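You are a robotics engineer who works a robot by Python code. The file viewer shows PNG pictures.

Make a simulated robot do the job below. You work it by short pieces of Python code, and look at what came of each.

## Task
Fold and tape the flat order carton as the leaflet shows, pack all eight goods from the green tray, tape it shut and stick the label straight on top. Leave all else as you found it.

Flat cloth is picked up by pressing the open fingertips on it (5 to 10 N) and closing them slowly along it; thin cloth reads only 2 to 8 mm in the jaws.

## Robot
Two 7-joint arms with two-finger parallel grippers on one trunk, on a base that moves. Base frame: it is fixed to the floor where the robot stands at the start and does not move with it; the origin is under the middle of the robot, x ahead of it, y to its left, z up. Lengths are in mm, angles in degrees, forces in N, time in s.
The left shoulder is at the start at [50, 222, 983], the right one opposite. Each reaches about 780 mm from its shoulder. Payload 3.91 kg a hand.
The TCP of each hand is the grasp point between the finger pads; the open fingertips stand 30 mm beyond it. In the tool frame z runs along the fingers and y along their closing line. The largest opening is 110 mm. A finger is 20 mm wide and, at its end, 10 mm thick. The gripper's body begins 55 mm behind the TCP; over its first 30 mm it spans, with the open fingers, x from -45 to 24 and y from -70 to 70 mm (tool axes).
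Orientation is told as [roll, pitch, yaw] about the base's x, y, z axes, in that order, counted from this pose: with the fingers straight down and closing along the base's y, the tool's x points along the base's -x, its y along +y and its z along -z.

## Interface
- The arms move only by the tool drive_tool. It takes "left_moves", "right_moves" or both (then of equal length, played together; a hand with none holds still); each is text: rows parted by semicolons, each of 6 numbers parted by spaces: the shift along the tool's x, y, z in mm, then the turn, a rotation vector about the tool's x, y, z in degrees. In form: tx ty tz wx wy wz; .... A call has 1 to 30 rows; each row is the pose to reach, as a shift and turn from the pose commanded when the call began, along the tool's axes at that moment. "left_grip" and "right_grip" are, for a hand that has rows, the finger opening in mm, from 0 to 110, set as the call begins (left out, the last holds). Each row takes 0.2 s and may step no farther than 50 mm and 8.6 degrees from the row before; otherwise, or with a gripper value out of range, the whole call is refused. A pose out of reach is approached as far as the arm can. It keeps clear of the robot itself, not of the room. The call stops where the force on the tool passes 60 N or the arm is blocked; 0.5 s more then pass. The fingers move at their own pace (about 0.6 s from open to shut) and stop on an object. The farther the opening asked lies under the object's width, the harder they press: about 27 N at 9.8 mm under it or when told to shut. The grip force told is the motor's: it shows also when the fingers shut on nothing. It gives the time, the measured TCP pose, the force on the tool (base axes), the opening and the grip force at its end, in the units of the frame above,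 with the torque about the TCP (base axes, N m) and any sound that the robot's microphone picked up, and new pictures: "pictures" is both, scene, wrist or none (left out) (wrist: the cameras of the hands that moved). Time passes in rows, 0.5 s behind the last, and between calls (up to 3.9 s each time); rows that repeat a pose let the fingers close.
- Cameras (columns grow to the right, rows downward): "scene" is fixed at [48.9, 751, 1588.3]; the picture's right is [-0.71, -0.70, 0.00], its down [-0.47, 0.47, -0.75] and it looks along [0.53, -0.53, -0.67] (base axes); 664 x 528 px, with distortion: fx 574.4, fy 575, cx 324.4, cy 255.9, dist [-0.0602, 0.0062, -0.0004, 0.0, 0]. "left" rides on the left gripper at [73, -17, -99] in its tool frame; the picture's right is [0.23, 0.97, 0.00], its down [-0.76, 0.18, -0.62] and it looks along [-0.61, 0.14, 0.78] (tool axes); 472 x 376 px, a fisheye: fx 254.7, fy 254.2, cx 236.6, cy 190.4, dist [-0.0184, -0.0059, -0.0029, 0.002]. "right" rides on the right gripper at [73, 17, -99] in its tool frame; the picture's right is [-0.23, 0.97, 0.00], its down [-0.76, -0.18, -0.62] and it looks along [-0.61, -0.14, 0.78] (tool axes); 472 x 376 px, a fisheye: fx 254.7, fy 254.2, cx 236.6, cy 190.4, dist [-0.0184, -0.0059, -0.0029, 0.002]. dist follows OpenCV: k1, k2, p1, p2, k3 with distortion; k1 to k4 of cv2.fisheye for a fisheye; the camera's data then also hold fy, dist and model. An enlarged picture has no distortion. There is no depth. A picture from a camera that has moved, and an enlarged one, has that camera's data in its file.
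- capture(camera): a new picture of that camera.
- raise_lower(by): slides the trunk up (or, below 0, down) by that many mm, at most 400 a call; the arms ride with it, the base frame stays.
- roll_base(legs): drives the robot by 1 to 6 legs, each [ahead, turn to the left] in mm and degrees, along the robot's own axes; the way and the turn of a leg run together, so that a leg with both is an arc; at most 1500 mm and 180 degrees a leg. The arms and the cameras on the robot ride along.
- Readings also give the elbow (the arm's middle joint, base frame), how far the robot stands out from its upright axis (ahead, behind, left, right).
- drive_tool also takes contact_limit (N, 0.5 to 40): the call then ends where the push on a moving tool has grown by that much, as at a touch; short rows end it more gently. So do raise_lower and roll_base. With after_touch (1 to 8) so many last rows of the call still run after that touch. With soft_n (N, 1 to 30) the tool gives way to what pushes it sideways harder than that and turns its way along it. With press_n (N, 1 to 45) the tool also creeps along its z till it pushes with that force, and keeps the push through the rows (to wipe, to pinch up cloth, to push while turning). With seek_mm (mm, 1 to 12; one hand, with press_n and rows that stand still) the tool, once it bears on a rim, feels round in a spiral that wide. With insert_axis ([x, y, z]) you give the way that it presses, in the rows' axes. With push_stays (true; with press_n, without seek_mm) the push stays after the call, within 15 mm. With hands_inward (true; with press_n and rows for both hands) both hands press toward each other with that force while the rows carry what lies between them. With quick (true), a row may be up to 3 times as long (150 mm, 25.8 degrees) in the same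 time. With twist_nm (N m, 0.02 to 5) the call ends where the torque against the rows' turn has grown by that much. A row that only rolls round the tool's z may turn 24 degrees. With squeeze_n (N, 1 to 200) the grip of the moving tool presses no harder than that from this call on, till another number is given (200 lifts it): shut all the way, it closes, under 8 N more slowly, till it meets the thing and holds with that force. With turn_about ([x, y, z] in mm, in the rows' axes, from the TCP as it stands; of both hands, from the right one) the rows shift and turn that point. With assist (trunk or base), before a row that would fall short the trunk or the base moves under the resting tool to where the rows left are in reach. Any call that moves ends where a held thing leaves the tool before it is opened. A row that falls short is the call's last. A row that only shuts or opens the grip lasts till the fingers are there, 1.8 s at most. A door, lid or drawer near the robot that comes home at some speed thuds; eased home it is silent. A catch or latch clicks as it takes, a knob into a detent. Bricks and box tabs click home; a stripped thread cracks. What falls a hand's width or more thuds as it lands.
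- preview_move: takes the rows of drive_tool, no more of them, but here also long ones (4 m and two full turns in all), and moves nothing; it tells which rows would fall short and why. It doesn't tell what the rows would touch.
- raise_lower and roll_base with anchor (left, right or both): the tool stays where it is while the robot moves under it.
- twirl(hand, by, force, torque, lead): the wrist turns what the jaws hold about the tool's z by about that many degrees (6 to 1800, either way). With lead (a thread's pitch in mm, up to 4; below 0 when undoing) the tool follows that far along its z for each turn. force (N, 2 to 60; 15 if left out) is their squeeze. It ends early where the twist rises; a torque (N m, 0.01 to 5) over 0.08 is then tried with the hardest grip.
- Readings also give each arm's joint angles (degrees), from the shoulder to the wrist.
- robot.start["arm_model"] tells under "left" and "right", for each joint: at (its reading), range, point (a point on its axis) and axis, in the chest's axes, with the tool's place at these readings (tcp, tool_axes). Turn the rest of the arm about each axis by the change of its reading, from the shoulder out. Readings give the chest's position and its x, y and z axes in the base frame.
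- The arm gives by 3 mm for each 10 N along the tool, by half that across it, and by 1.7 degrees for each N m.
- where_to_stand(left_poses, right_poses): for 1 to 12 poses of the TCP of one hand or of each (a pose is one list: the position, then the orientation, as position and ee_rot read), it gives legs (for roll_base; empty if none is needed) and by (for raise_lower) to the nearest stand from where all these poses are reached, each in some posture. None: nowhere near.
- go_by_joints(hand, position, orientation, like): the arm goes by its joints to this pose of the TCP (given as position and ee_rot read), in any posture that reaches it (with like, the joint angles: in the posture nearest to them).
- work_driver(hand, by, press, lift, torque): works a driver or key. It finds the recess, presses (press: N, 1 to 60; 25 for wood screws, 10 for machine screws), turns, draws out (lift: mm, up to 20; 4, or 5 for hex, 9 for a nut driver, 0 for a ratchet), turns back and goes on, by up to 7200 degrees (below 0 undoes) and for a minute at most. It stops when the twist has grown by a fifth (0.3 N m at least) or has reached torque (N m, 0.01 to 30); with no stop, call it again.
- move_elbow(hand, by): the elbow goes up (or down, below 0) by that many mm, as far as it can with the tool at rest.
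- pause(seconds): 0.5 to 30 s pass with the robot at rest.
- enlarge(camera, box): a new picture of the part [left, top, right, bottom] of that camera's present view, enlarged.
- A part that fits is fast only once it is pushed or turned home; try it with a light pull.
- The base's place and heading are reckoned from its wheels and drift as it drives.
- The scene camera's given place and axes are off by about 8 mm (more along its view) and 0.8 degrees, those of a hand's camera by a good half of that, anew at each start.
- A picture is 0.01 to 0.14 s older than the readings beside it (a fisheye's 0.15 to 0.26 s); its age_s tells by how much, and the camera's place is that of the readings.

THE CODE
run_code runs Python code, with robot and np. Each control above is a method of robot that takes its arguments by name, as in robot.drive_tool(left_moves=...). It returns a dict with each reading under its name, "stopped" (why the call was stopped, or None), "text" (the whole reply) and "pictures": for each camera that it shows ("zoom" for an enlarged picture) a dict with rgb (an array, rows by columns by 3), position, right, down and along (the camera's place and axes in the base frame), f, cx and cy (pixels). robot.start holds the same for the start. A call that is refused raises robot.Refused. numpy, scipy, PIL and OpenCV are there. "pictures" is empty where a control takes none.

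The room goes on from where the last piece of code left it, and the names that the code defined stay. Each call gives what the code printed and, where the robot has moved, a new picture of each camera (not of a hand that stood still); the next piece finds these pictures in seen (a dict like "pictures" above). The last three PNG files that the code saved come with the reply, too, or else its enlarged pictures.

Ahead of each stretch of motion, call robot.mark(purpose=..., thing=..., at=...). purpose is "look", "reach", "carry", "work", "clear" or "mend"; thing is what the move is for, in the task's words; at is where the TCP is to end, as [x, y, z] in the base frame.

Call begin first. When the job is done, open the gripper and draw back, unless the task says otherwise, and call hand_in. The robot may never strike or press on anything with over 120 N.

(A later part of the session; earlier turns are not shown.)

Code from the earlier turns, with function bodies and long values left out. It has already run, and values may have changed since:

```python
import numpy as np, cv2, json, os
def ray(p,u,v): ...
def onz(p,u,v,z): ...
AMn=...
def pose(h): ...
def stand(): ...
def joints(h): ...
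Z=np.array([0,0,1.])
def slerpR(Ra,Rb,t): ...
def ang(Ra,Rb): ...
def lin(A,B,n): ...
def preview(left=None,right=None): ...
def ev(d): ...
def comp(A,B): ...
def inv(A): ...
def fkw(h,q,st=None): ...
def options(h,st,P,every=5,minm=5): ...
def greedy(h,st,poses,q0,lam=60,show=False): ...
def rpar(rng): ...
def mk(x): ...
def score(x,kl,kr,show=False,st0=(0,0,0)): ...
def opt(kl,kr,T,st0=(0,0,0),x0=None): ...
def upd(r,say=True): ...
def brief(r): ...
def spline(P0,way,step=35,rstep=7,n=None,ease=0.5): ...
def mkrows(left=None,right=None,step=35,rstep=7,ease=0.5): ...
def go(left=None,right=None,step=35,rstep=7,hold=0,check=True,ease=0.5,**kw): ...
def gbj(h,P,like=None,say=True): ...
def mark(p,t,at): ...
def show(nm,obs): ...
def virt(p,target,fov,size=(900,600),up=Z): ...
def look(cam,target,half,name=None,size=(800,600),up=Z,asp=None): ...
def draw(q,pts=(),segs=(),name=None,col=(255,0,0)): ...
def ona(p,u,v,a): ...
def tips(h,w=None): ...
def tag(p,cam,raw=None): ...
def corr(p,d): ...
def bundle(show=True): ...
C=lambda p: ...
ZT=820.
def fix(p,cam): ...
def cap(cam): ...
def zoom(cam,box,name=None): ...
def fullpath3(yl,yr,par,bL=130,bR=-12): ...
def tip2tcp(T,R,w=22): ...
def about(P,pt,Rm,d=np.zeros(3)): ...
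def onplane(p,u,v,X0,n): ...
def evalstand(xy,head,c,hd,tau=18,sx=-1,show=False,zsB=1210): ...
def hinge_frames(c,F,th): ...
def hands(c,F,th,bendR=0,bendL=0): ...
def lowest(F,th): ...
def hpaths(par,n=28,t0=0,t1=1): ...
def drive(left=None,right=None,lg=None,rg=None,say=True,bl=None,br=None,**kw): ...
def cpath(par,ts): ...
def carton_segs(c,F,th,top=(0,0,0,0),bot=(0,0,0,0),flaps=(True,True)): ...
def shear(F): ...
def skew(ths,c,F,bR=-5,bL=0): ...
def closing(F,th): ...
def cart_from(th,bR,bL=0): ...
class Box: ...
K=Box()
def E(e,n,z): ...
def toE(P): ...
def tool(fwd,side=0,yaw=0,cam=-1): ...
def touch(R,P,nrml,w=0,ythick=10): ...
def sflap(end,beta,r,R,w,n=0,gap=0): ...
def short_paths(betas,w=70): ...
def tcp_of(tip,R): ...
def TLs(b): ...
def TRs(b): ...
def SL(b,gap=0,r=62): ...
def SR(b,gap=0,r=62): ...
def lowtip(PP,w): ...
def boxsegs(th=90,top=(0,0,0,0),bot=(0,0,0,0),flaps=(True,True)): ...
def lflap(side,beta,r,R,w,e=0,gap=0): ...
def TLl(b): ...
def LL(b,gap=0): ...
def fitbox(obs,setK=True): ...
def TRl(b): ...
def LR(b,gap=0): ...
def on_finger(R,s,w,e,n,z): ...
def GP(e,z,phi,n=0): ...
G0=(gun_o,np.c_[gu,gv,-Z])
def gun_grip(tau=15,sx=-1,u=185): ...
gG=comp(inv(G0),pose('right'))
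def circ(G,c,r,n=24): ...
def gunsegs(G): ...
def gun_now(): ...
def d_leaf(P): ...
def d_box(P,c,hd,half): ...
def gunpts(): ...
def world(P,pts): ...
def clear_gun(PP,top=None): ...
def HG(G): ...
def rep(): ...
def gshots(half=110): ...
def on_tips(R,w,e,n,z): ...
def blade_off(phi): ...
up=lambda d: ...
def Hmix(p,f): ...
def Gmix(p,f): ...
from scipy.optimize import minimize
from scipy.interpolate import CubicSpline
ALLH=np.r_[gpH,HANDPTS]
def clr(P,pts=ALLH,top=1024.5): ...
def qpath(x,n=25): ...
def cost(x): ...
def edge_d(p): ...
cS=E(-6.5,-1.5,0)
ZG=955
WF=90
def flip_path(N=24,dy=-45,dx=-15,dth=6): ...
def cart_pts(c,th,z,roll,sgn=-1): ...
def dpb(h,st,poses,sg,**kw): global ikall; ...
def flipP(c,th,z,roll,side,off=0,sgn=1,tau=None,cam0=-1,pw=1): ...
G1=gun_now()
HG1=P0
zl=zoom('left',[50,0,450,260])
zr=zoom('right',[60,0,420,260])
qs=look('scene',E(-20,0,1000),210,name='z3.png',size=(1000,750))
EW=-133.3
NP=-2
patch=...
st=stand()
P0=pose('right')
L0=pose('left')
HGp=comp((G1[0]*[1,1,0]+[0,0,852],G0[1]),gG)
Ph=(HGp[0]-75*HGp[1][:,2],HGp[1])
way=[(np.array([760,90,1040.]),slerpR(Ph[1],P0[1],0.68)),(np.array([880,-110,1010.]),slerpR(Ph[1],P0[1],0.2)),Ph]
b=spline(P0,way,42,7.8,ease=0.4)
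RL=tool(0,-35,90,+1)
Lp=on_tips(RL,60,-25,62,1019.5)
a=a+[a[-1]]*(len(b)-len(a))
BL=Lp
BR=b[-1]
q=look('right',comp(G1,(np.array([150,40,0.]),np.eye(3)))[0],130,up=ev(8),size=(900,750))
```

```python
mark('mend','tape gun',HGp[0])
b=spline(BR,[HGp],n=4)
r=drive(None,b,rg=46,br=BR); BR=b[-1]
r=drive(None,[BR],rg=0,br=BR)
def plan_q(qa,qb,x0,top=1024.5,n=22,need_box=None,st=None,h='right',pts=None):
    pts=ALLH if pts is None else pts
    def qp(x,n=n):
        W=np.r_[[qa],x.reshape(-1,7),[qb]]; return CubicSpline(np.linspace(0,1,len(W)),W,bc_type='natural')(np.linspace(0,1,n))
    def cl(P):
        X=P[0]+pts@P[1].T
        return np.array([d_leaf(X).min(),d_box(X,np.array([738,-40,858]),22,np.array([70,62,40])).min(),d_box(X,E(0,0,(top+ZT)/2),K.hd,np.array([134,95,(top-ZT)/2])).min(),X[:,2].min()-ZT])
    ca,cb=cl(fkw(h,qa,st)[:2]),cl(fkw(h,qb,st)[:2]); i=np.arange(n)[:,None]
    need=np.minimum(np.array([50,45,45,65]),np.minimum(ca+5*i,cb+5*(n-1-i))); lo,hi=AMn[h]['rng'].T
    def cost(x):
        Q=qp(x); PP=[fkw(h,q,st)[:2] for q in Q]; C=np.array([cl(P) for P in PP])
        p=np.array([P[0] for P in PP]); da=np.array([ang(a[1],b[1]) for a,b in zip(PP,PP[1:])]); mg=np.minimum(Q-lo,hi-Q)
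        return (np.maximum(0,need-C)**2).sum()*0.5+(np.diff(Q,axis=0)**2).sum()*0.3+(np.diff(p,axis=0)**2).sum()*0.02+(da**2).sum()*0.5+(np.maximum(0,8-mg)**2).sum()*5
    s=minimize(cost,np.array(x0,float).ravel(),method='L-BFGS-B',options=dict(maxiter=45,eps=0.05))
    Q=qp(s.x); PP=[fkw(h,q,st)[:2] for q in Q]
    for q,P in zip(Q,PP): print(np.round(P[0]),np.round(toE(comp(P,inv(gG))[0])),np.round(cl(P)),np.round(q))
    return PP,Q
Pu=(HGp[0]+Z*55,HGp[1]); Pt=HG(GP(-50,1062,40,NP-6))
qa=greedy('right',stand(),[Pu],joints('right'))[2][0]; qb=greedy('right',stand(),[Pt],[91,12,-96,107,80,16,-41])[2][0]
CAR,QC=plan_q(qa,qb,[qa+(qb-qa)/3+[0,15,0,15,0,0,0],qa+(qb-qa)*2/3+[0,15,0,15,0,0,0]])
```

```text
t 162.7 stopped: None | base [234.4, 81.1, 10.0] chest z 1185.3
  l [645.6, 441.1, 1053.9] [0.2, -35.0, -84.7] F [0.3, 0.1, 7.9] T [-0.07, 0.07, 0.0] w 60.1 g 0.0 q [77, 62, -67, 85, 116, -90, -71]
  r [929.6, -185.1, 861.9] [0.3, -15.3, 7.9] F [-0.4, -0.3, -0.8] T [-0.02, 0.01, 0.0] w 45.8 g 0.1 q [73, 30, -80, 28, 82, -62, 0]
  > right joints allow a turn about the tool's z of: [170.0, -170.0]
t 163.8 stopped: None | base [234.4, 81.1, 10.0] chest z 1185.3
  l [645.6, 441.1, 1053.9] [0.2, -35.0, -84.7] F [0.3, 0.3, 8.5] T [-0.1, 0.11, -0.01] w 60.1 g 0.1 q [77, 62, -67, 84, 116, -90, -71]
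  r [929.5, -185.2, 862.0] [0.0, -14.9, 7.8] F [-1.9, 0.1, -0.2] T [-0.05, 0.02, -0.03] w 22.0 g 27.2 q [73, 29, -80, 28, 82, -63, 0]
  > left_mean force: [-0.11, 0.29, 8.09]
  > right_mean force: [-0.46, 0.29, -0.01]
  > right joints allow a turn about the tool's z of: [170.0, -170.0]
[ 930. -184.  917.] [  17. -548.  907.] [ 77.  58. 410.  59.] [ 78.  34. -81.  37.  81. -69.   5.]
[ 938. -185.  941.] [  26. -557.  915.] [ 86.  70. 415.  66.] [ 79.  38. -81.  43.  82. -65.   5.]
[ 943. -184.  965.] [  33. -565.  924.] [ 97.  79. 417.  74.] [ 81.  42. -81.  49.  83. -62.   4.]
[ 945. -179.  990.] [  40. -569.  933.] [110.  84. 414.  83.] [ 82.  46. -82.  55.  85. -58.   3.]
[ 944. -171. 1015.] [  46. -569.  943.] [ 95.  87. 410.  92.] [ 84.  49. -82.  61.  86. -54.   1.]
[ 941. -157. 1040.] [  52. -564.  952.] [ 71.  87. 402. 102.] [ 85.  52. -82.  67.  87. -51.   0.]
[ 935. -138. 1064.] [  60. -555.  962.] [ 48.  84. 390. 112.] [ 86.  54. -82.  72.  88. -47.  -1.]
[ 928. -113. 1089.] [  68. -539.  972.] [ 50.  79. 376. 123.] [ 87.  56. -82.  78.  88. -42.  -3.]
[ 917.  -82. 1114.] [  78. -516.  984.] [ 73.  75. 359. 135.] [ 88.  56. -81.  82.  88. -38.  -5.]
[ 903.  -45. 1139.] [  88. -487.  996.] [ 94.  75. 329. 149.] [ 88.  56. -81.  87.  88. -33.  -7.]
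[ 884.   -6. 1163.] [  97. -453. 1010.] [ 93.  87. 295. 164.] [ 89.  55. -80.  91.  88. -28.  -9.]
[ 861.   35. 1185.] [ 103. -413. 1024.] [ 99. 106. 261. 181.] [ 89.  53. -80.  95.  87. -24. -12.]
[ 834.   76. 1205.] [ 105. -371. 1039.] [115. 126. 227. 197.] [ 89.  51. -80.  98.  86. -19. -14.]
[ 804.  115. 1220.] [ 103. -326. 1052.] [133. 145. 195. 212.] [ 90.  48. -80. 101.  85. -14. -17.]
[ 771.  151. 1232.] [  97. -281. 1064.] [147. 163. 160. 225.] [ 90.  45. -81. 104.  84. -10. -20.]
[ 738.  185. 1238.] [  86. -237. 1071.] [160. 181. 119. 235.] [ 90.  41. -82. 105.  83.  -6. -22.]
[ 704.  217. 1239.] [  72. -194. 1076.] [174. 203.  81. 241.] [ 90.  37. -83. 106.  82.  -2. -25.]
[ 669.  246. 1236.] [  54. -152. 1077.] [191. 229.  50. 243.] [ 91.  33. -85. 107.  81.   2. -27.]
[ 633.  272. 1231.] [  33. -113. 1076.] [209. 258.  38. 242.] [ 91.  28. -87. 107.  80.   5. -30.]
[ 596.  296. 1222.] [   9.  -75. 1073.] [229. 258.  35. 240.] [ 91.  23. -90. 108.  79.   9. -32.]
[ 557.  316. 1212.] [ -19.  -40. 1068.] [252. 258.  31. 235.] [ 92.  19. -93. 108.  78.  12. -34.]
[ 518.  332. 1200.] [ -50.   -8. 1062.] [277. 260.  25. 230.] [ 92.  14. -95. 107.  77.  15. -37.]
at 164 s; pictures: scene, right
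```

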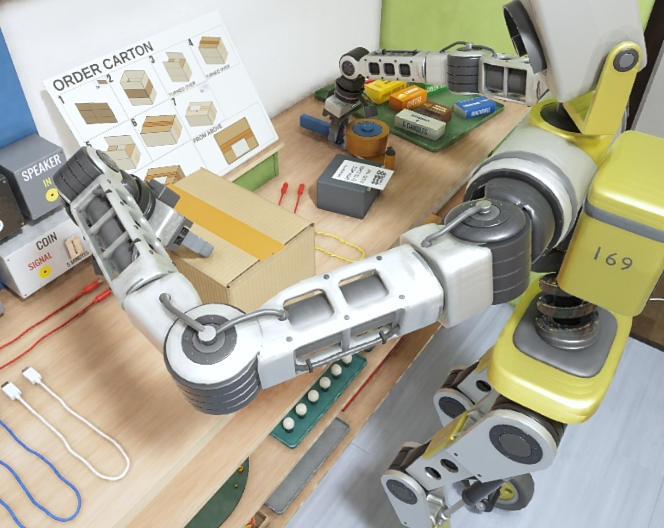

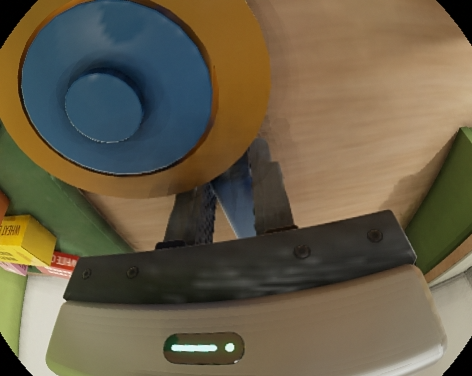

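```python
way=[(HGp[0]+Z*28,HGp[1])]+CAR+[HG(GP(-52,1048,40,NP))]
b=spline(BR,way,42,7.8,ease=0.3); print(len(b))
Lp2=(BL[0]-Z*2.5,BL[1]); a=[Lp2]*len(b)
print(preview(None,b)['text'][:200])
mark('mend','tape gun',b[-1][0])
r=drive(a,b,bl=BL,br=BR); BL=Lp2; BR=b[-1]; rep()
q=look('scene',E(-70,0,1030),130,size=(900,700)); draw(q,segs=gunsegs(gun_now()),name='z1.png')
```

```text
27
every row is in reach
t 169.6 stopped: None | base [234.4, 81.1, 10.0] chest z 1181.7
  l [645.7, 440.9, 1053.8] [0.3, -35.1, -84.7] F [-0.6, 0.2, 11.8] T [-0.08, 0.15, -0.01] w 60.1 g 0.0 q [78, 62, -67, 84, 116, -90, -70]
  r [515.0, 337.1, 1188.6] [-102.7, -38.7, -154.6] F [0.6, 0.0, -3.5] T [-0.1, 0.25, -0.02] w 22.0 g 26.8 q [61, 8, -66, 107, 100, -17, -82]
  > left joints allow a turn about the tool's z of: [100.0, -250.0]
  > right joints allow a turn about the tool's z of: [310.0, -90.0]
  roller [ -52.63   -2.68 1049.98] phi 40.2 F(e,n,z) less weight [ 0.6  -0.06  0.4 ] T_n 0.26 left [-0.58  0.26 11.8 ] [[-66, 68, 1023]]
at 170 s; pictures: scene, right, z1.png
```

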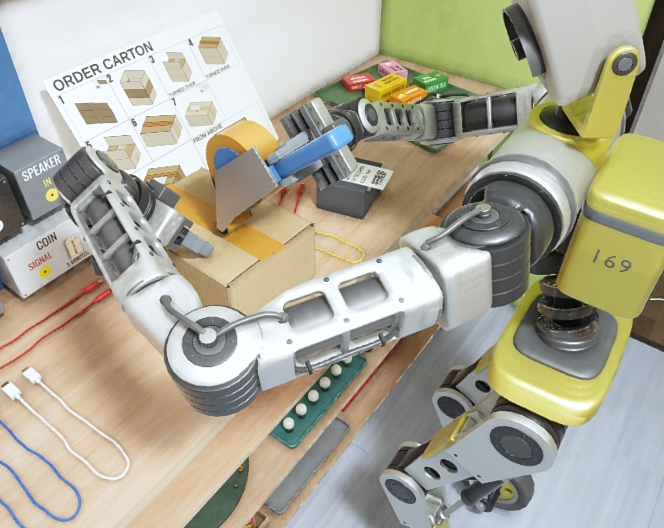

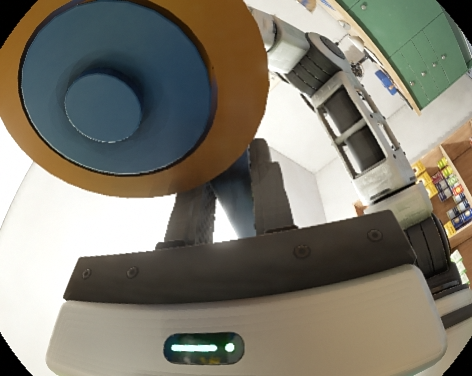

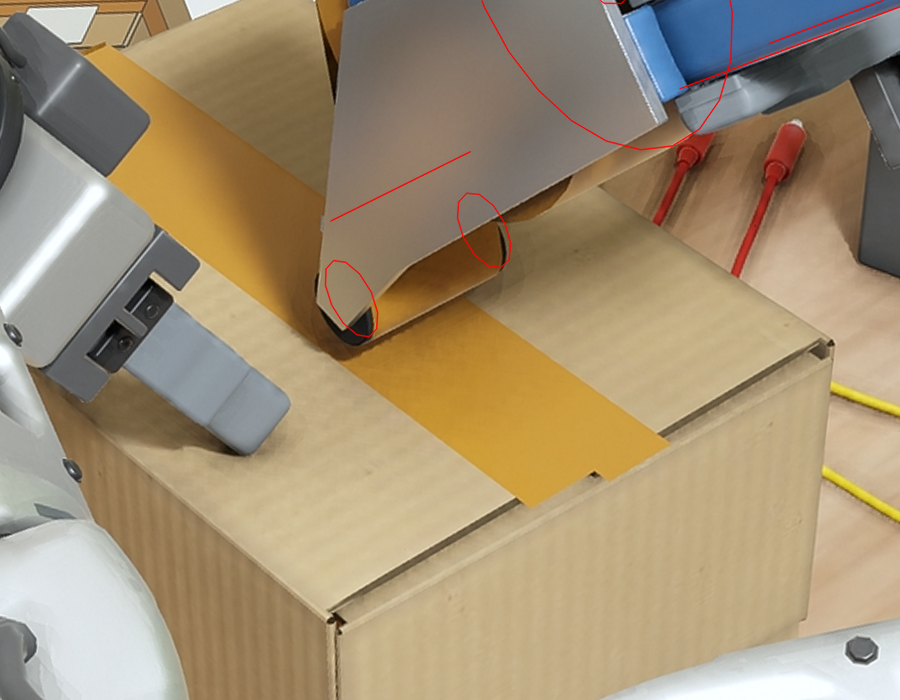

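```python
G=gun_now(); print(G[1][:,2], ev(K.hd+90))
q2=look('scene',G[0]+ev(K.hd+90)*28+Z*12,45,size=(900,700),name='z1.png')
nL=ev(K.hd+90)
def gxy(q,u,v,t):
    o,d=ray(q,u,v); s=((G[0]+nL*t-o)@nL)/(d@nL); return np.round(G[1].T@(o+s*d-G[0]),1)
for uv in [(317,297),(343,330),(405,264),(667,120),(322,222),(345,10)]: print(uv,gxy(q,*uv,31))
```

```text
[-0.1   0.99  0.  ] [-0.1  1.   0. ]
(317, 297) [-6.9  4.2 31. ]
(343, 330) [-1.2 -7.1 31. ]
(405, 264) [46.   5.3 31.1]
(667, 120) [182.9  18.1  31.5]
(322, 222) [14.3 23.8 31. ]
(345, 10) [73.1 73.6 31.2]
at 170 s; pictures: z1.png
```

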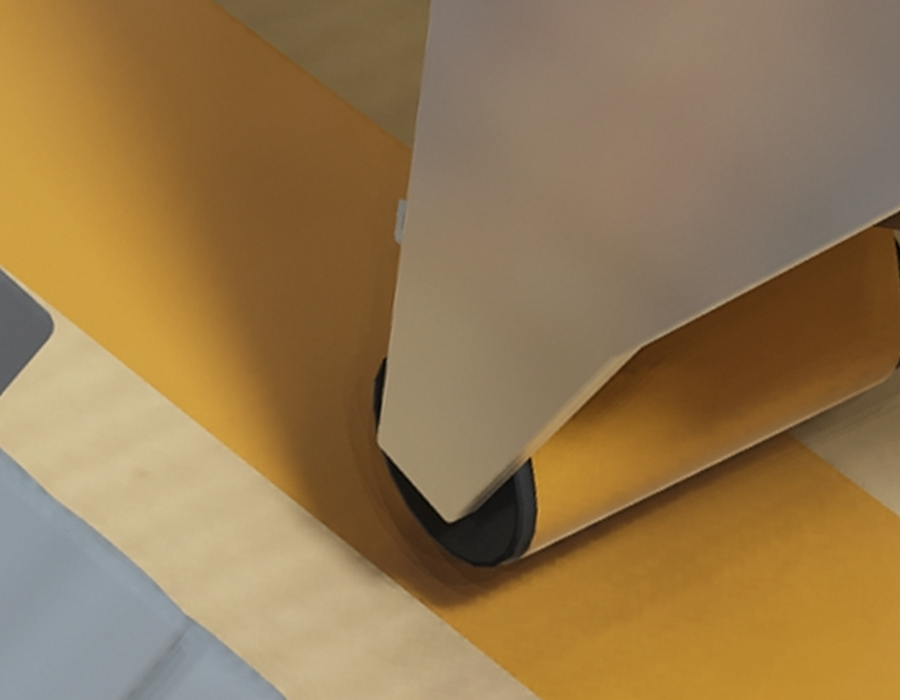

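```python
pts=[(-54,1040),(-57,1033),(-64,1031),(-80,1031),(-98,1031),(-114,1031),(-125,1031),(-131,1030.5),(-135,1029),(-137.7,1026),(-139,1022),(-139,1017),(-139,1011)]
b=[HG(GP(e,z,40,NP)) for e,z in pts]
print(preview(None,b+[HG(GP(-139,z,40,NP)) for z in (1000,990,977)]+[HG(GP(-146,977,p,NP)) for p in (45,50,55)]+[HG(GP(-147,950,55,NP))])['text'][:200])
mark('mend','tape on the bottom seam',b[-1][0])
r=drive(None,b,br=BR); BR=b[-1]; rep()
q=look('scene',E(-110,0,1015),110,size=(900,700),name='z1.png')
```

```text
every row is in reach
t 172.6 stopped: None | base [234.4, 81.1, 10.0] chest z 1183.7
  l [645.5, 440.8, 1053.8] [0.4, -35.0, -84.8] F [1.0, 0.4, 10.8] T [-0.08, 0.14, 0.04] w 59.9 g 0.0 q [77, 62, -67, 84, 116, -90, -71]
  r [426.7, 327.8, 1155.5] [-102.0, -35.9, -155.1] F [-1.6, -0.2, 8.2] T [0.07, -1.12, -0.04] w 24.4 g 27.3 q [48, 5, -70, 120, 55, -20, -52]
  > right joints allow a turn about the tool's z of: [90.0, -300.0]
  > heard: rip
  roller [-134.71   -2.35 1022.73] phi 37.4 F(e,n,z) less weight [-1.61 -0.04 12.1 ] T_n -1.12 left [ 1.03  0.3  10.8 ] [[-66, 68, 1023]]
at 173 s; pictures: scene, right, z1.png
```

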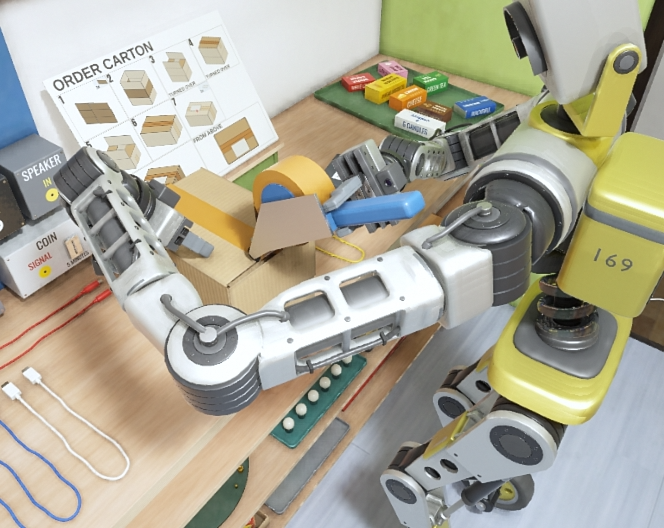

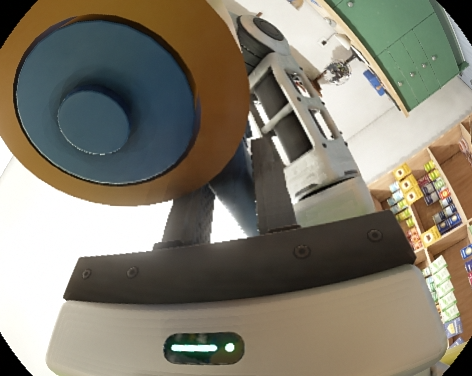

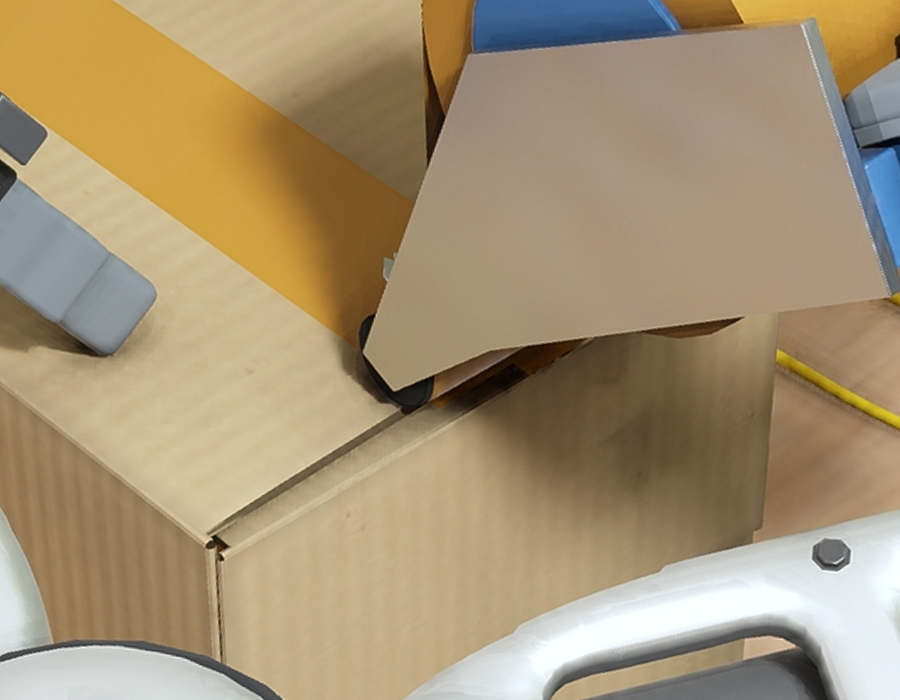

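```python
pts=[(-138,1021),(-139,1029),(-142,1030),(-145,1028),(-147,1024),(-146,1021),(-142,1020),(-139,1019.5),(-138,1017),(-138,1012)]
b=[HG(GP(e,z,40,NP)) for e,z in pts]
mark('mend','tape on the bottom seam',b[-1][0])
r=drive(None,b+[b[-1]],br=BR); BR=b[-1]; rep()
q=look('scene',E(-120,0,1010),110,size=(900,700)); draw(q,segs=gunsegs(gun_now()),name='z1.png')
```

```text
t 174.9 stopped: None | base [234.4, 81.1, 10.0] chest z 1183.7
  l [645.6, 440.9, 1053.8] [0.3, -35.1, -84.7] F [0.6, 1.2, 10.2] T [-0.09, 0.14, 0.03] w 59.9 g 0.2 q [77, 62, -67, 84, 116, -90, -70]
  r [427.5, 328.4, 1152.3] [-103.2, -39.9, -154.1] F [-4.3, -0.4, -4.1] T [-0.07, 0.88, 0.02] w 22.2 g 27.0 q [47, 5, -70, 120, 55, -20, -50]
  > right joints allow a turn about the tool's z of: [90.0, -300.0]
  > heard: rip
  roller [-143.67   -2.39 1011.2 ] phi 41.5 F(e,n,z) less weight [-4.32  0.03 -0.2 ] T_n 0.88 left [ 0.72  1.13 10.2 ] [[-66, 68, 1023]]
at 175 s; pictures: scene, right, z1.png
```

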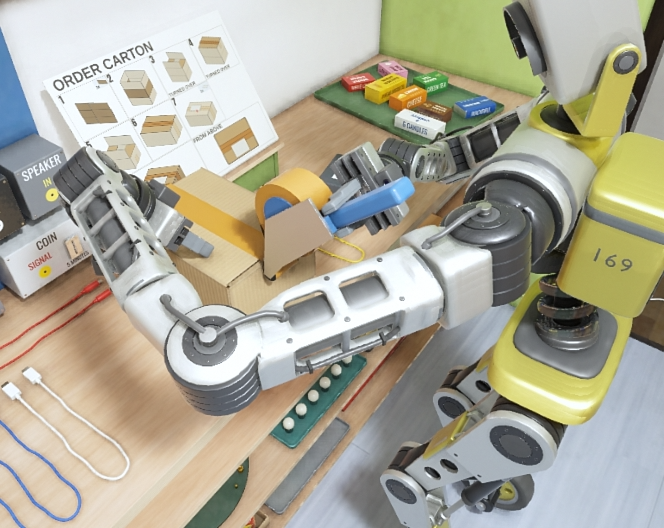

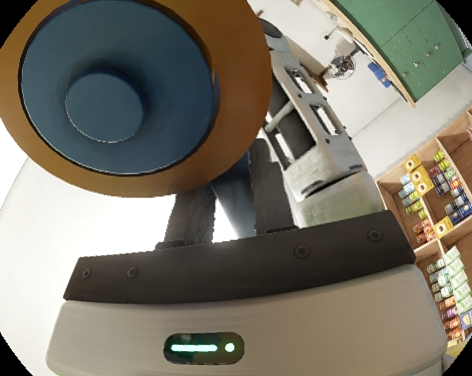

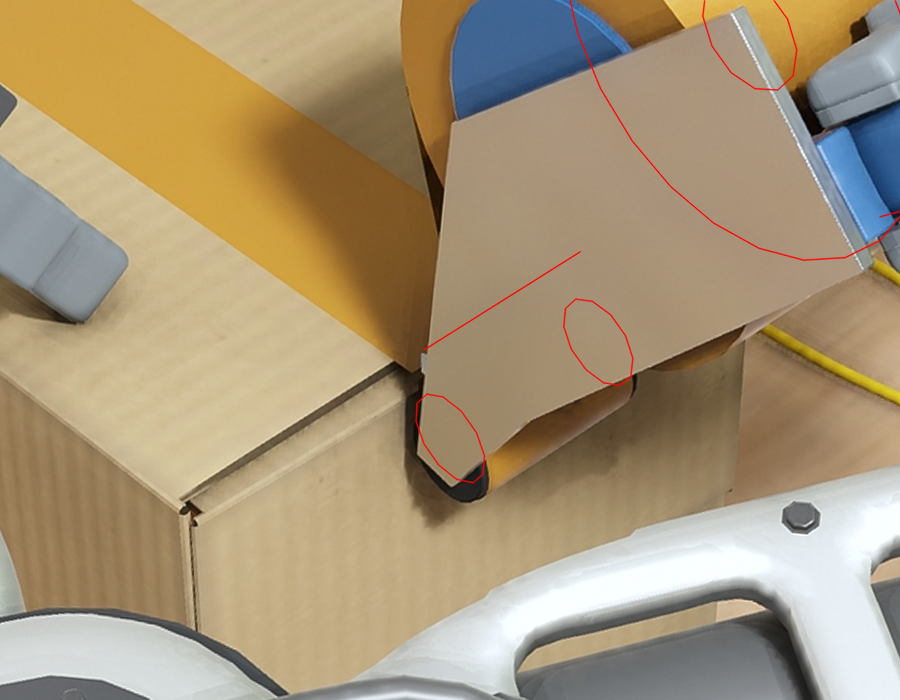

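```python
b=[HG(GP(-137.4,z,40,NP)) for z in (1006,999,992,985,979)]
mark('mend','tape on the bottom seam',b[-1][0])
r=drive(None,b+[b[-1]],br=BR); BR=b[-1]; rep()
q=look('scene',E(-130,0,995),80,size=(900,700),name='z1.png')
```

```text
t 176.2 stopped: None | base [234.4, 81.1, 10.0] chest z 1183.7
  l [645.7, 440.8, 1053.8] [0.3, -35.1, -84.7] F [0.4, -0.2, 11.1] T [-0.11, 0.16, 0.09] w 59.9 g 0.0 q [77, 62, -67, 84, 116, -90, -70]
  r [427.9, 328.8, 1118.1] [-103.3, -40.0, -154.1] F [-6.2, 0.5, -3.3] T [-0.09, 0.9, 0.02] w 22.1 g 27.3 q [47, 8, -76, 118, 58, -13, -54]
  > right joints allow a turn about the tool's z of: [120.0, -290.0]
  > heard: rip
  roller [-143.52   -2.07  976.78] phi 41.6 F(e,n,z) less weight [-6.12  1.11  0.6 ] T_n 0.9 left [ 0.38 -0.24 11.1 ] [[-66, 68, 1023]]
at 176 s; pictures: scene, right, z1.png
```

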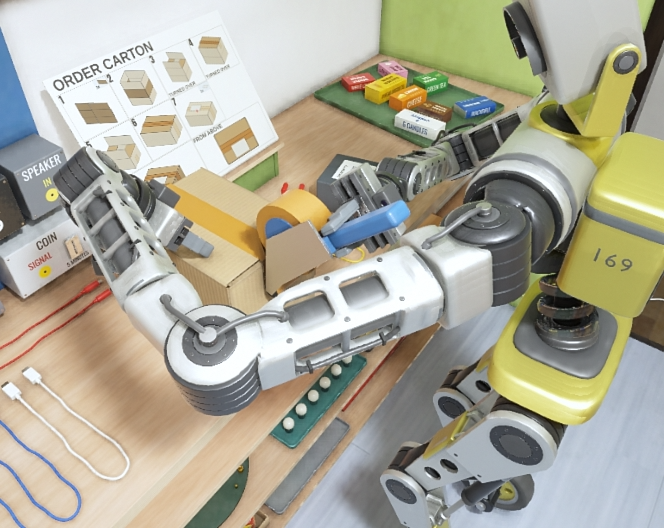

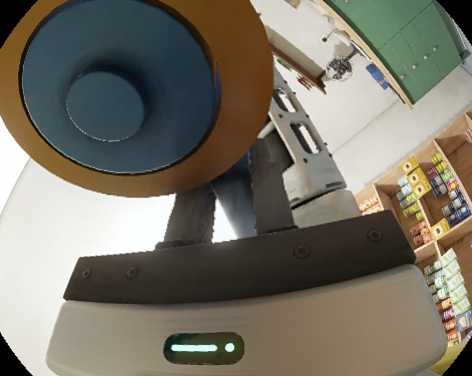

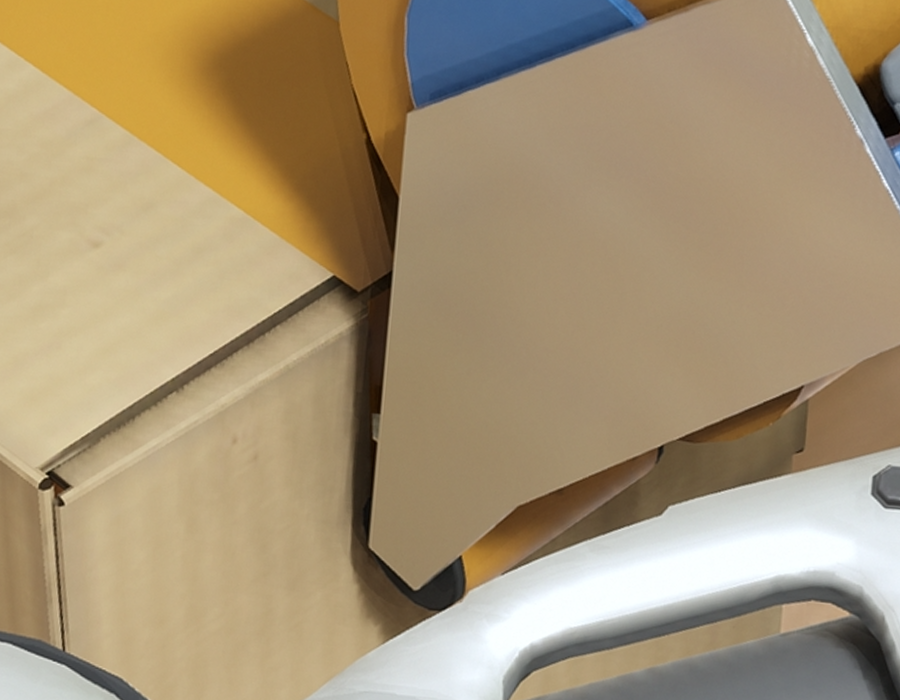

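```python
b=[HG(GP(e,z,p,NP)) for e,z,p in [(-139,978,44),(-141,977,48),(-142.5,976,51),(-143.3,975.5,53),(-143.8,975,55)]]
mark('mend','tape on the bottom seam',b[-1][0])
r=drive(None,b+[b[-1]],br=BR); BR=b[-1]; rep()
q=look('scene',E(-130,0,995),80,size=(900,700),name='z1.png')
```

```text
t 177.6 stopped: None | base [234.4, 81.1, 10.0] chest z 1183.7
  l [645.7, 440.9, 1053.8] [0.2, -35.1, -84.7] F [0.7, -0.1, 10.1] T [-0.1, 0.15, 0.03] w 59.9 g 0.1 q [77, 62, -67, 84, 116, -90, -70]
  r [462.5, 332.9, 1138.5] [-111.3, -53.1, -148.5] F [-3.7, -0.1, -3.7] T [-0.13, 0.64, -0.02] w 22.1 g 26.5 q [47, 8, -71, 115, 65, -13, -46]
  > right joints allow a turn about the tool's z of: [120.0, -310.0]
  > heard: snap
  roller [-146.64   -1.92  974.42] phi 55.8 F(e,n,z) less weight [-3.69  0.27  0.2 ] T_n 0.65 left [ 0.69 -0.17 10.1 ] [[-66, 68, 1023]]
at 178 s; pictures: scene, right, z1.png
```

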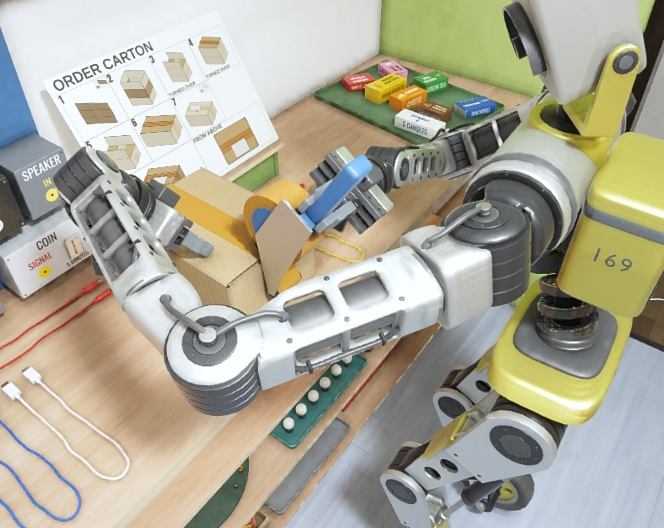

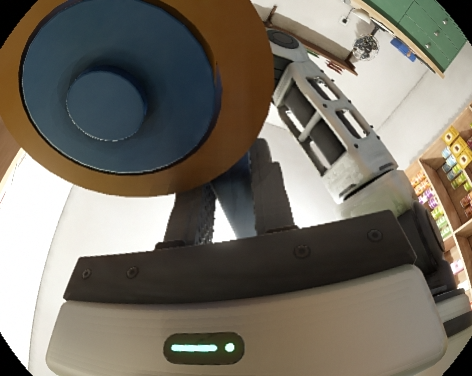

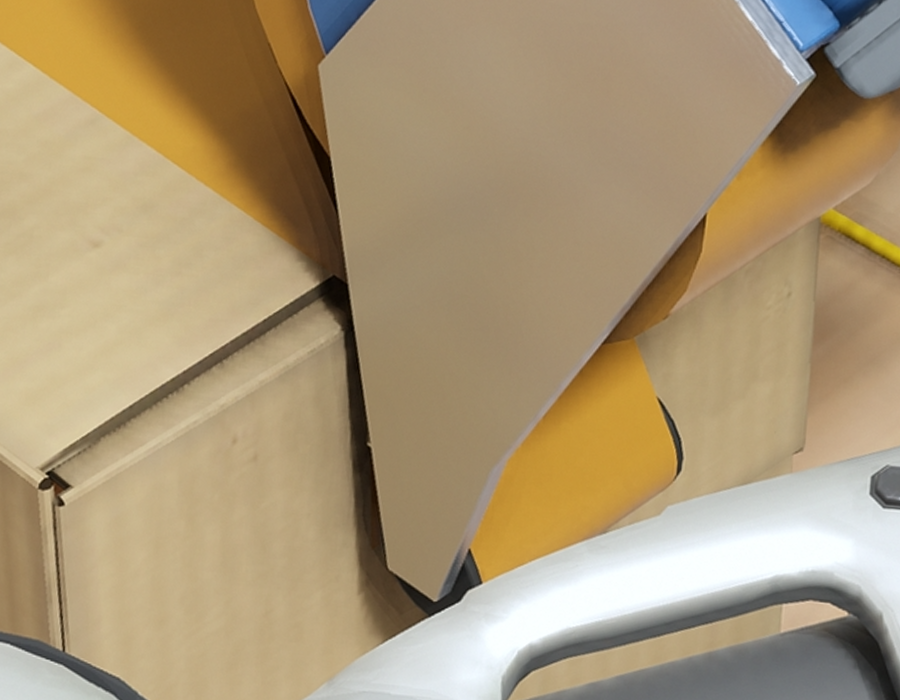

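```python
way=[HG(GP(-155,978,55,NP-3)),HG(GP(-170,992,57,-45)),HG(GP(-172,1008,60,-95))]
b=spline(BR,way,25,6,ease=0.3); print(len(b),preview(None,b)['text'][:100],np.round([clr(P) for P in b]).T)
mark('carry','tape gun',HG1[0])
r=drive(None,b,br=BR); BR=b[-1]; rep()
q=look('scene',E(-130,0,995),90,size=(900,700),name='z1.png')
```

```text
5 every row is in reach [[343. 354. 363. 368. 369.]
 [235. 232. 229. 227. 225.]
 [  4.  12.  18.  19.  17.]
 [148. 156. 164. 171. 176.]]
t 179.1 stopped: None | base [234.4, 81.1, 10.0] chest z 1183.1
  l [645.7, 440.9, 1053.8] [0.2, -35.1, -84.7] F [-0.1, -0.2, 12.2] T [-0.12, 0.12, 0.02] w 59.9 g 0.0 q [77, 62, -67, 84, 116, -90, -71]
  r [459.5, 237.2, 1177.2] [-114.2, -56.8, -146.2] F [-0.7, 0.1, -4.1] T [-0.07, 0.17, 0.0] w 22.0 g 26.7 q [40, 20, -57, 135, 65, -24, -37]
  > right joints allow a turn about the tool's z of: [150.0, -320.0]
  roller [-170.9   -97.49 1008.38] phi 59.8 F(e,n,z) less weight [-0.69  0.17 -0.2 ] T_n 0.18 left [-0.12 -0.19 12.2 ] [[-66, 68, 1023]]
at 179 s; pictures: scene, right, z1.png
```

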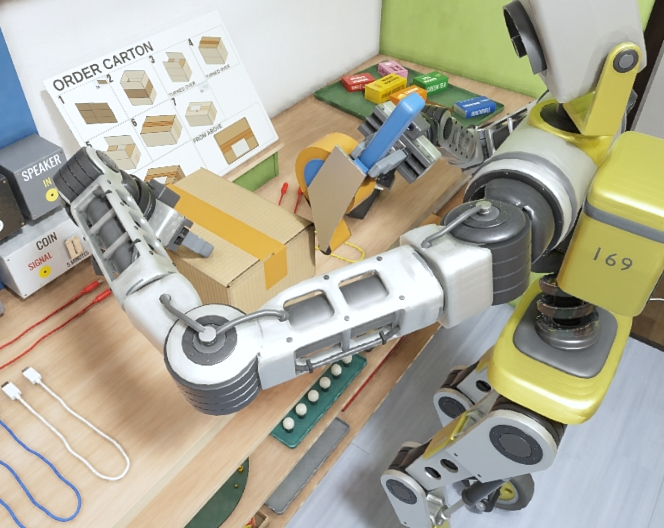

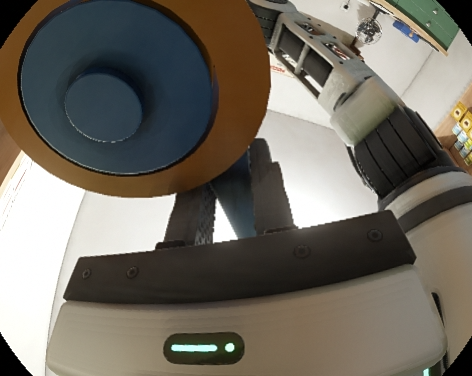

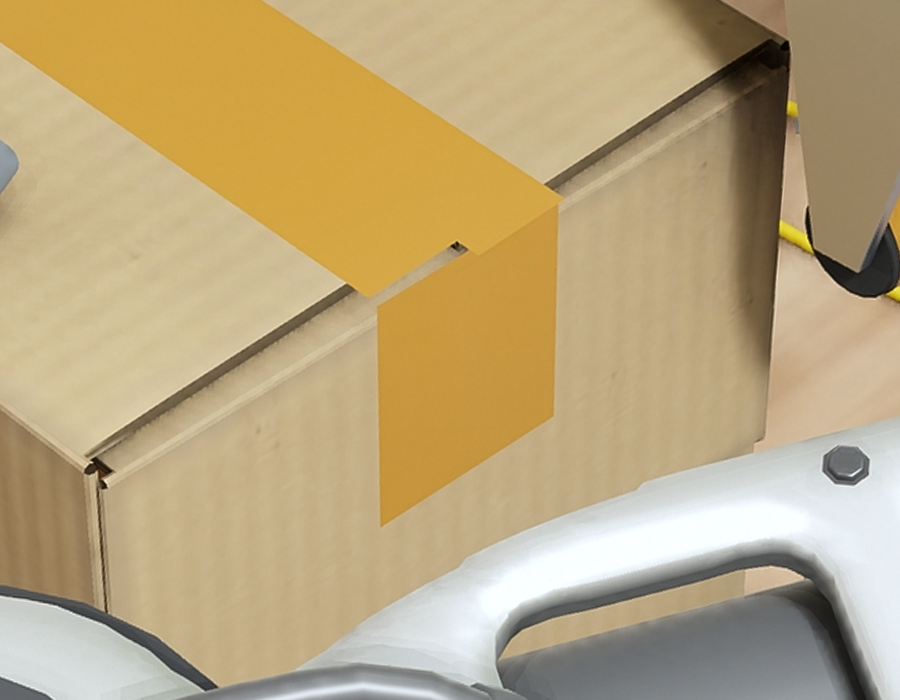

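```python
qa=np.array(joints('right'),float); Pu=(HGp[0]+Z*60,HGp[1])
qb=greedy('right',stand(),[Pu],[78,34,-81,37,81,-69,5])[2][0]
CAR2,QC=plan_q(qa,qb,[qa+(qb-qa)/3+[0,25,0,15,0,0,0],qa+(qb-qa)*2/3+[0,25,0,15,0,0,0]],n=18)
```

```text
[ 460.  238. 1176.] [-171.  -97. 1007.] [367. 225.  22. 175.] [ 40.  20. -57. 135.  65. -24. -37.]
[ 505.  219. 1157.] [-141. -146.  984.] [330. 214.  22. 149.] [ 42.  27. -54. 134.  69. -27. -32.]
[ 548.  194. 1143.] [-117. -198.  970.] [290. 167.  55. 132.] [ 44.  34. -51. 133.  72. -30. -27.]
[ 588.  165. 1134.] [ -98. -249.  964.] [258. 118.  91. 123.] [ 46.  41. -49. 132.  75. -33. -22.]
[ 626.  133. 1128.] [ -83. -299.  963.] [234.  83. 124. 120.] [ 49.  48. -47. 130.  78. -36. -18.]
[ 662.  100. 1123.] [ -72. -345.  966.] [213.  57. 155. 121.] [ 52.  53. -46. 127.  81. -39. -14.]
[ 698.   66. 1118.] [ -63. -387.  969.] [194.  45. 186. 123.] [ 55.  57. -47. 123.  83. -42. -11.]
[ 732.   31. 1110.] [ -54. -426.  972.] [177.  46. 216. 124.] [ 58.  60. -49. 118.  85. -46.  -8.]
[ 765.   -4. 1100.] [ -47. -461.  973.] [160.  46. 235. 124.] [ 62.  62. -52. 112.  86. -49.  -6.]
[ 796.  -40. 1087.] [ -40. -492.  972.] [149.  45. 260. 123.] [ 66.  63. -56. 106.  87. -53.  -4.]
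[ 824.  -74. 1070.] [ -34. -518.  970.] [114.  47. 294. 120.] [ 69.  62. -60.  98.  88. -56.  -3.]
[ 849. -104. 1051.] [ -27. -538.  965.] [ 73.  53. 333. 115.] [ 72.  61. -64.  91.  88. -59.  -2.]
[ 871. -129. 1030.] [ -19. -552.  959.] [ 49.  59. 370. 109.] [ 75.  58. -68.  82.  87. -61.  -1.]
[ 889. -148. 1007.] [ -11. -559.  951.] [ 49.  63. 382. 101.] [ 76.  55. -71.  74.  86. -63.   1.]
[ 905. -162.  984.] [  -2. -561.  941.] [ 76.  65. 393.  91.] [ 77.  50. -74.  65.  85. -65.   2.]
[ 917. -172.  961.] [   6. -559.  931.] [102.  64. 402.  81.] [ 78.  45. -76.  56.  84. -67.   3.]
[ 925. -179.  940.] [  12. -554.  921.] [ 88.  62. 409.  72.] [ 78.  40. -79.  47.  82. -68.   4.]
[ 930. -184.  922.] [  17. -548.  912.] [ 78.  58. 410.  64.] [ 79.  35. -81.  38.  81. -69.   6.]
at 179 s; pictures: none, as the robot has not moved
```

```python
def clr(P,pts=ALLH,top=1024.5):
    X=P[0]+pts@P[1].T
    return np.array([d_leaf(X).min(),d_box(X,np.array([738,-40,858]),22,np.array([70,62,40])).min(),d_box(X,E(0,0,(top+ZT)/2),K.hd,np.array([134,95,(top-ZT)/2])).min(),X[:,2].min()-ZT])
way=[(CAR2[1][0]+np.array([-10,-8,8]),CAR2[1][1])]+CAR2[2:]+[(HGp[0]+Z*30,HGp[1]),(HGp[0]+Z*9,HGp[1])]
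b=spline(BR,way,42,7.8,ease=0.4); print(len(b),np.round([clr(P) for P in b]).T)
cS=K.c.copy(); thS=K.hd
Lpre=flipP(cS,thS,ZG+18,0,1,22,1)
a=spline(BL,[(BL[0]+Z*14,BL[1]),on_tips(slerpR(RL,Lpre[1],0.25),75,-15,108,1040),on_tips(slerpR(RL,Lpre[1],0.6),90,-5,124,1008),Lpre],n=14); print(lowtip(a,90))
a=[BL]*3+a; a=a+[a[-1]]*(len(b)-len(a))
print(preview(a,b)['text'][:200])
```

```text
22 [[358. 343. 315. 285. 262. 242. 223. 206. 191. 175. 160. 150. 119.  79.  52.  47.  75. 102.  87.  78.  73.  70.]
 [226. 218. 194. 161. 125.  93.  74.  49.  45.  46.  46.  45.  46.  52.  59.  63.  65.  64.  62.  58.  58.  58.]
 [ 13.  29.  44.  59.  85. 113. 140. 165. 194. 218. 235. 258. 289. 327. 366. 381. 392. 402. 409. 410. 410. 410.]
 [167. 157. 143. 130. 124. 121. 120. 121. 123. 124. 124. 123. 120. 116. 110. 101.  91.  81.  72.  65.  38.  13.]]
[[-80, 70, 1025], [-80, 70, 1031], [-79, 75, 1034], [-77, 86, 1037], [-74, 102, 1039], [-70, 114, 1040], [-67, 122, 1036], [-63, 128, 1024], [-60, 131, 1010], [-59, 130, 999], [-57, 129, 989], [-56, 128, 979], [-55, 127, 971], [-55, 127, 965]]
every row is in reach
at 179 s; pictures: scene
```

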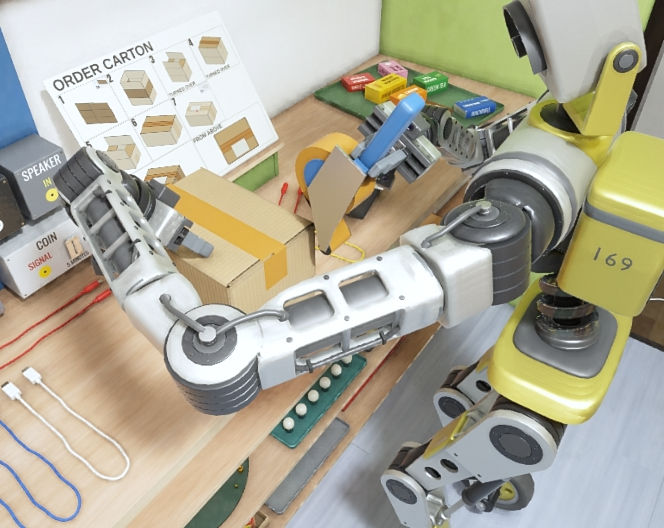

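```python
a=a[3:]+[a[-1]]*3
mark('carry','tape gun',HGp[0])
r=drive(a,b,bl=BL,br=BR); BL=a[-1]; BR=b[-1]
if not r['stopped']:
    r=drive(None,lin(BR,(HGp[0]-Z*5,HGp[1]),4),contact_limit=5,br=BR)
    print(gun_now()[0],G0[0])
```

```text
t 184.0 stopped: None | base [234.4, 81.1, 10.0] chest z 1186.5
  l [665.7, 511.9, 988.3] [0.0, -57.6, -84.3] F [0.6, -0.1, -1.0] T [0.02, 0.04, 0.01] w 59.9 g 0.1 q [66, 53, -63, 48, 131, -98, -100]
  r [931.9, -185.2, 869.8] [0.4, -15.9, 7.4] F [-1.1, 0.0, -4.3] T [0.12, -0.24, -0.04] w 22.0 g 26.7 q [66, 28, -52, 31, 58, -69, 0]
  > left joints allow a turn about the tool's z of: [70.0, -280.0]
  > right joints allow a turn about the tool's z of: [170.0, -170.0]
t 185.4 stopped: stopped in row 4 (right hand): the force on the tool changed by as much as was asked; the commanded pose now lies on the row's line, as far along as the tool got | base [234.4, 81.1, 10.0] chest z 1186.4
  l [665.6, 511.9, 988.1] [0.0, -57.7, -84.3] F [-0.1, -0.3, -0.9] T [0.02, -0.01, 0.0] w 59.9 g 0.1 q [66, 53, -63, 48, 131, -98, -100]
  r [932.7, -184.0, 862.2] [0.0, -15.0, 7.7] F [-0.8, -0.2, -2.5] T [0.04, -0.03, -0.03] w 22.0 g 27.1 q [68, 26, -52, 25, 58, -68, -3]
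  > right joints allow a turn about the tool's z of: [180.0, -170.0]
  > stopped in row 4 (right hand): the force on the tool changed by as much as was asked; the commanded pose now lies on the row's line, as far along as the tool got
[ 753.49 -176.15  852.76] [ 750.1 -176.8  852. ]
at 185 s; pictures: scene, right, left
```

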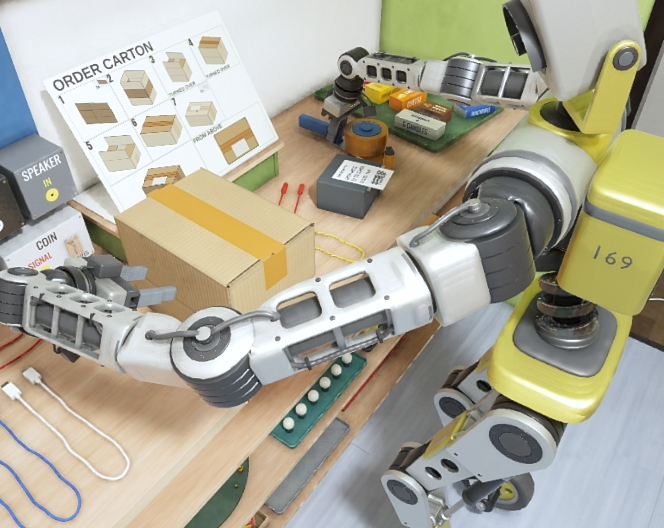

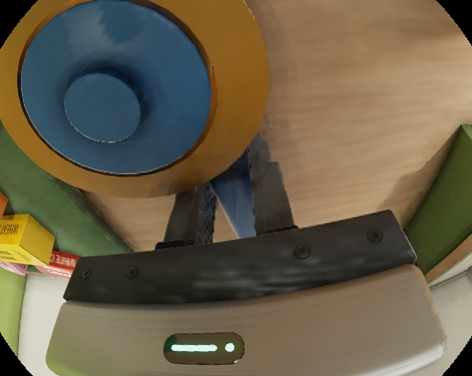

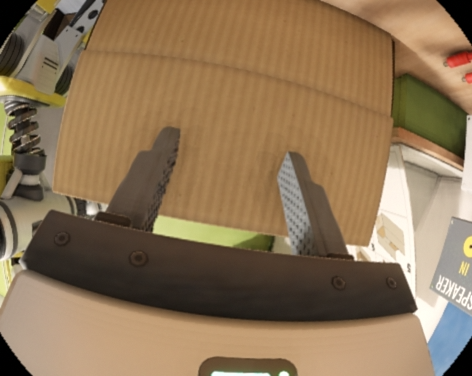

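```python
P0=pose('right'); G1=gun_now()
qs=look('scene',E(0,0,1010),210,size=(1000,750)); 
T=[E(a*133,b_*93.5,1022.5) for a,b_ in [(-1,-1),(-1,1),(1,1),(1,-1)]]
draw(qs,segs=[(T[i],T[(i+1)%4]) for i in range(4)],name='z2.png')
Pu=(P0[0]-70*P0[1][:,2],P0[1])
Rpre=flipP(cS,thS,ZG+18,0,-1,30,1); Rg=flipP(cS,thS,ZG,0,-1,6,1); Lg=flipP(cS,thS,ZG,0,1,6,1)
way=[Pu,(np.array([880,-110,1010.]),slerpR(P0[1],Rpre[1],0.2)),(np.array([760,90,1040.]),slerpR(P0[1],Rpre[1],0.68)),Rpre,Rg]
b=[P0]*2+spline(P0,way,42,7.8,ease=0.5)
mark('clear','tape gun',Pu[0])
r=drive(None,b[:5],rg=50)
a=[BL]*(len(b)-5-4)+lin(BL,Lg,4)
mark('reach','carton',Rg[0])
r=drive(a,b[5:],lg=WF,rg=WF,br=b[4],bl=BL); BL=Lg; BR=Rg
print(toE(pose('left')[0]),toE(pose('right')[0]),toE(Lg[0]),toE(Rg[0]))
q=look('scene',E(0,0,980),240,size=(1000,750),name='z1.png')
```

```text
t 187.2 stopped: None | base [234.4, 81.1, 10.0] chest z 1186.4
  l [665.6, 512.0, 988.2] [0.0, -57.7, -84.3] F [-0.1, -0.1, 0.1] T [0.02, -0.01, 0.02] w 59.9 g 0.1 q [66, 53, -63, 48, 131, -98, -100]
  r [914.8, -186.4, 923.4] [-0.1, -15.0, 7.7] F [0.6, 0.3, -0.4] T [-0.01, -0.01, -0.02] w 49.9 g 0.2 q [66, 36, -51, 48, 58, -79, 7]
  > right joints allow a turn about the tool's z of: [170.0, -180.0]
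t 191.9 stopped: None | base [234.4, 81.1, 10.0] chest z 1186.7
  l [666.3, 494.6, 970.8] [0.0, -57.7, -84.3] F [0.2, 1.0, -0.2] T [0.04, 0.01, -0.01] w 90.0 g 0.0 q [63, 53, -62, 51, 131, -95, -100]
  r [688.1, 235.9, 971.0] [-0.4, -57.9, 95.9] F [0.1, -0.3, -0.3] T [0.0, 0.0, -0.02] w 90.2 g 0.0 q [47, 17, -51, 89, 80, -60, -40]
  > left joints allow a turn about the tool's z of: [70.0, -280.0]
  > right joints allow a turn about the tool's z of: [230.0, -130.0]
[ -0.21 128.76 970.8 ] [  -4.21 -130.83  971.  ] [  0.   130.74 970.9 ] [  -0.   -130.74  970.9 ]
at 192 s; pictures: scene, right, left, z2.png, z1.png
```

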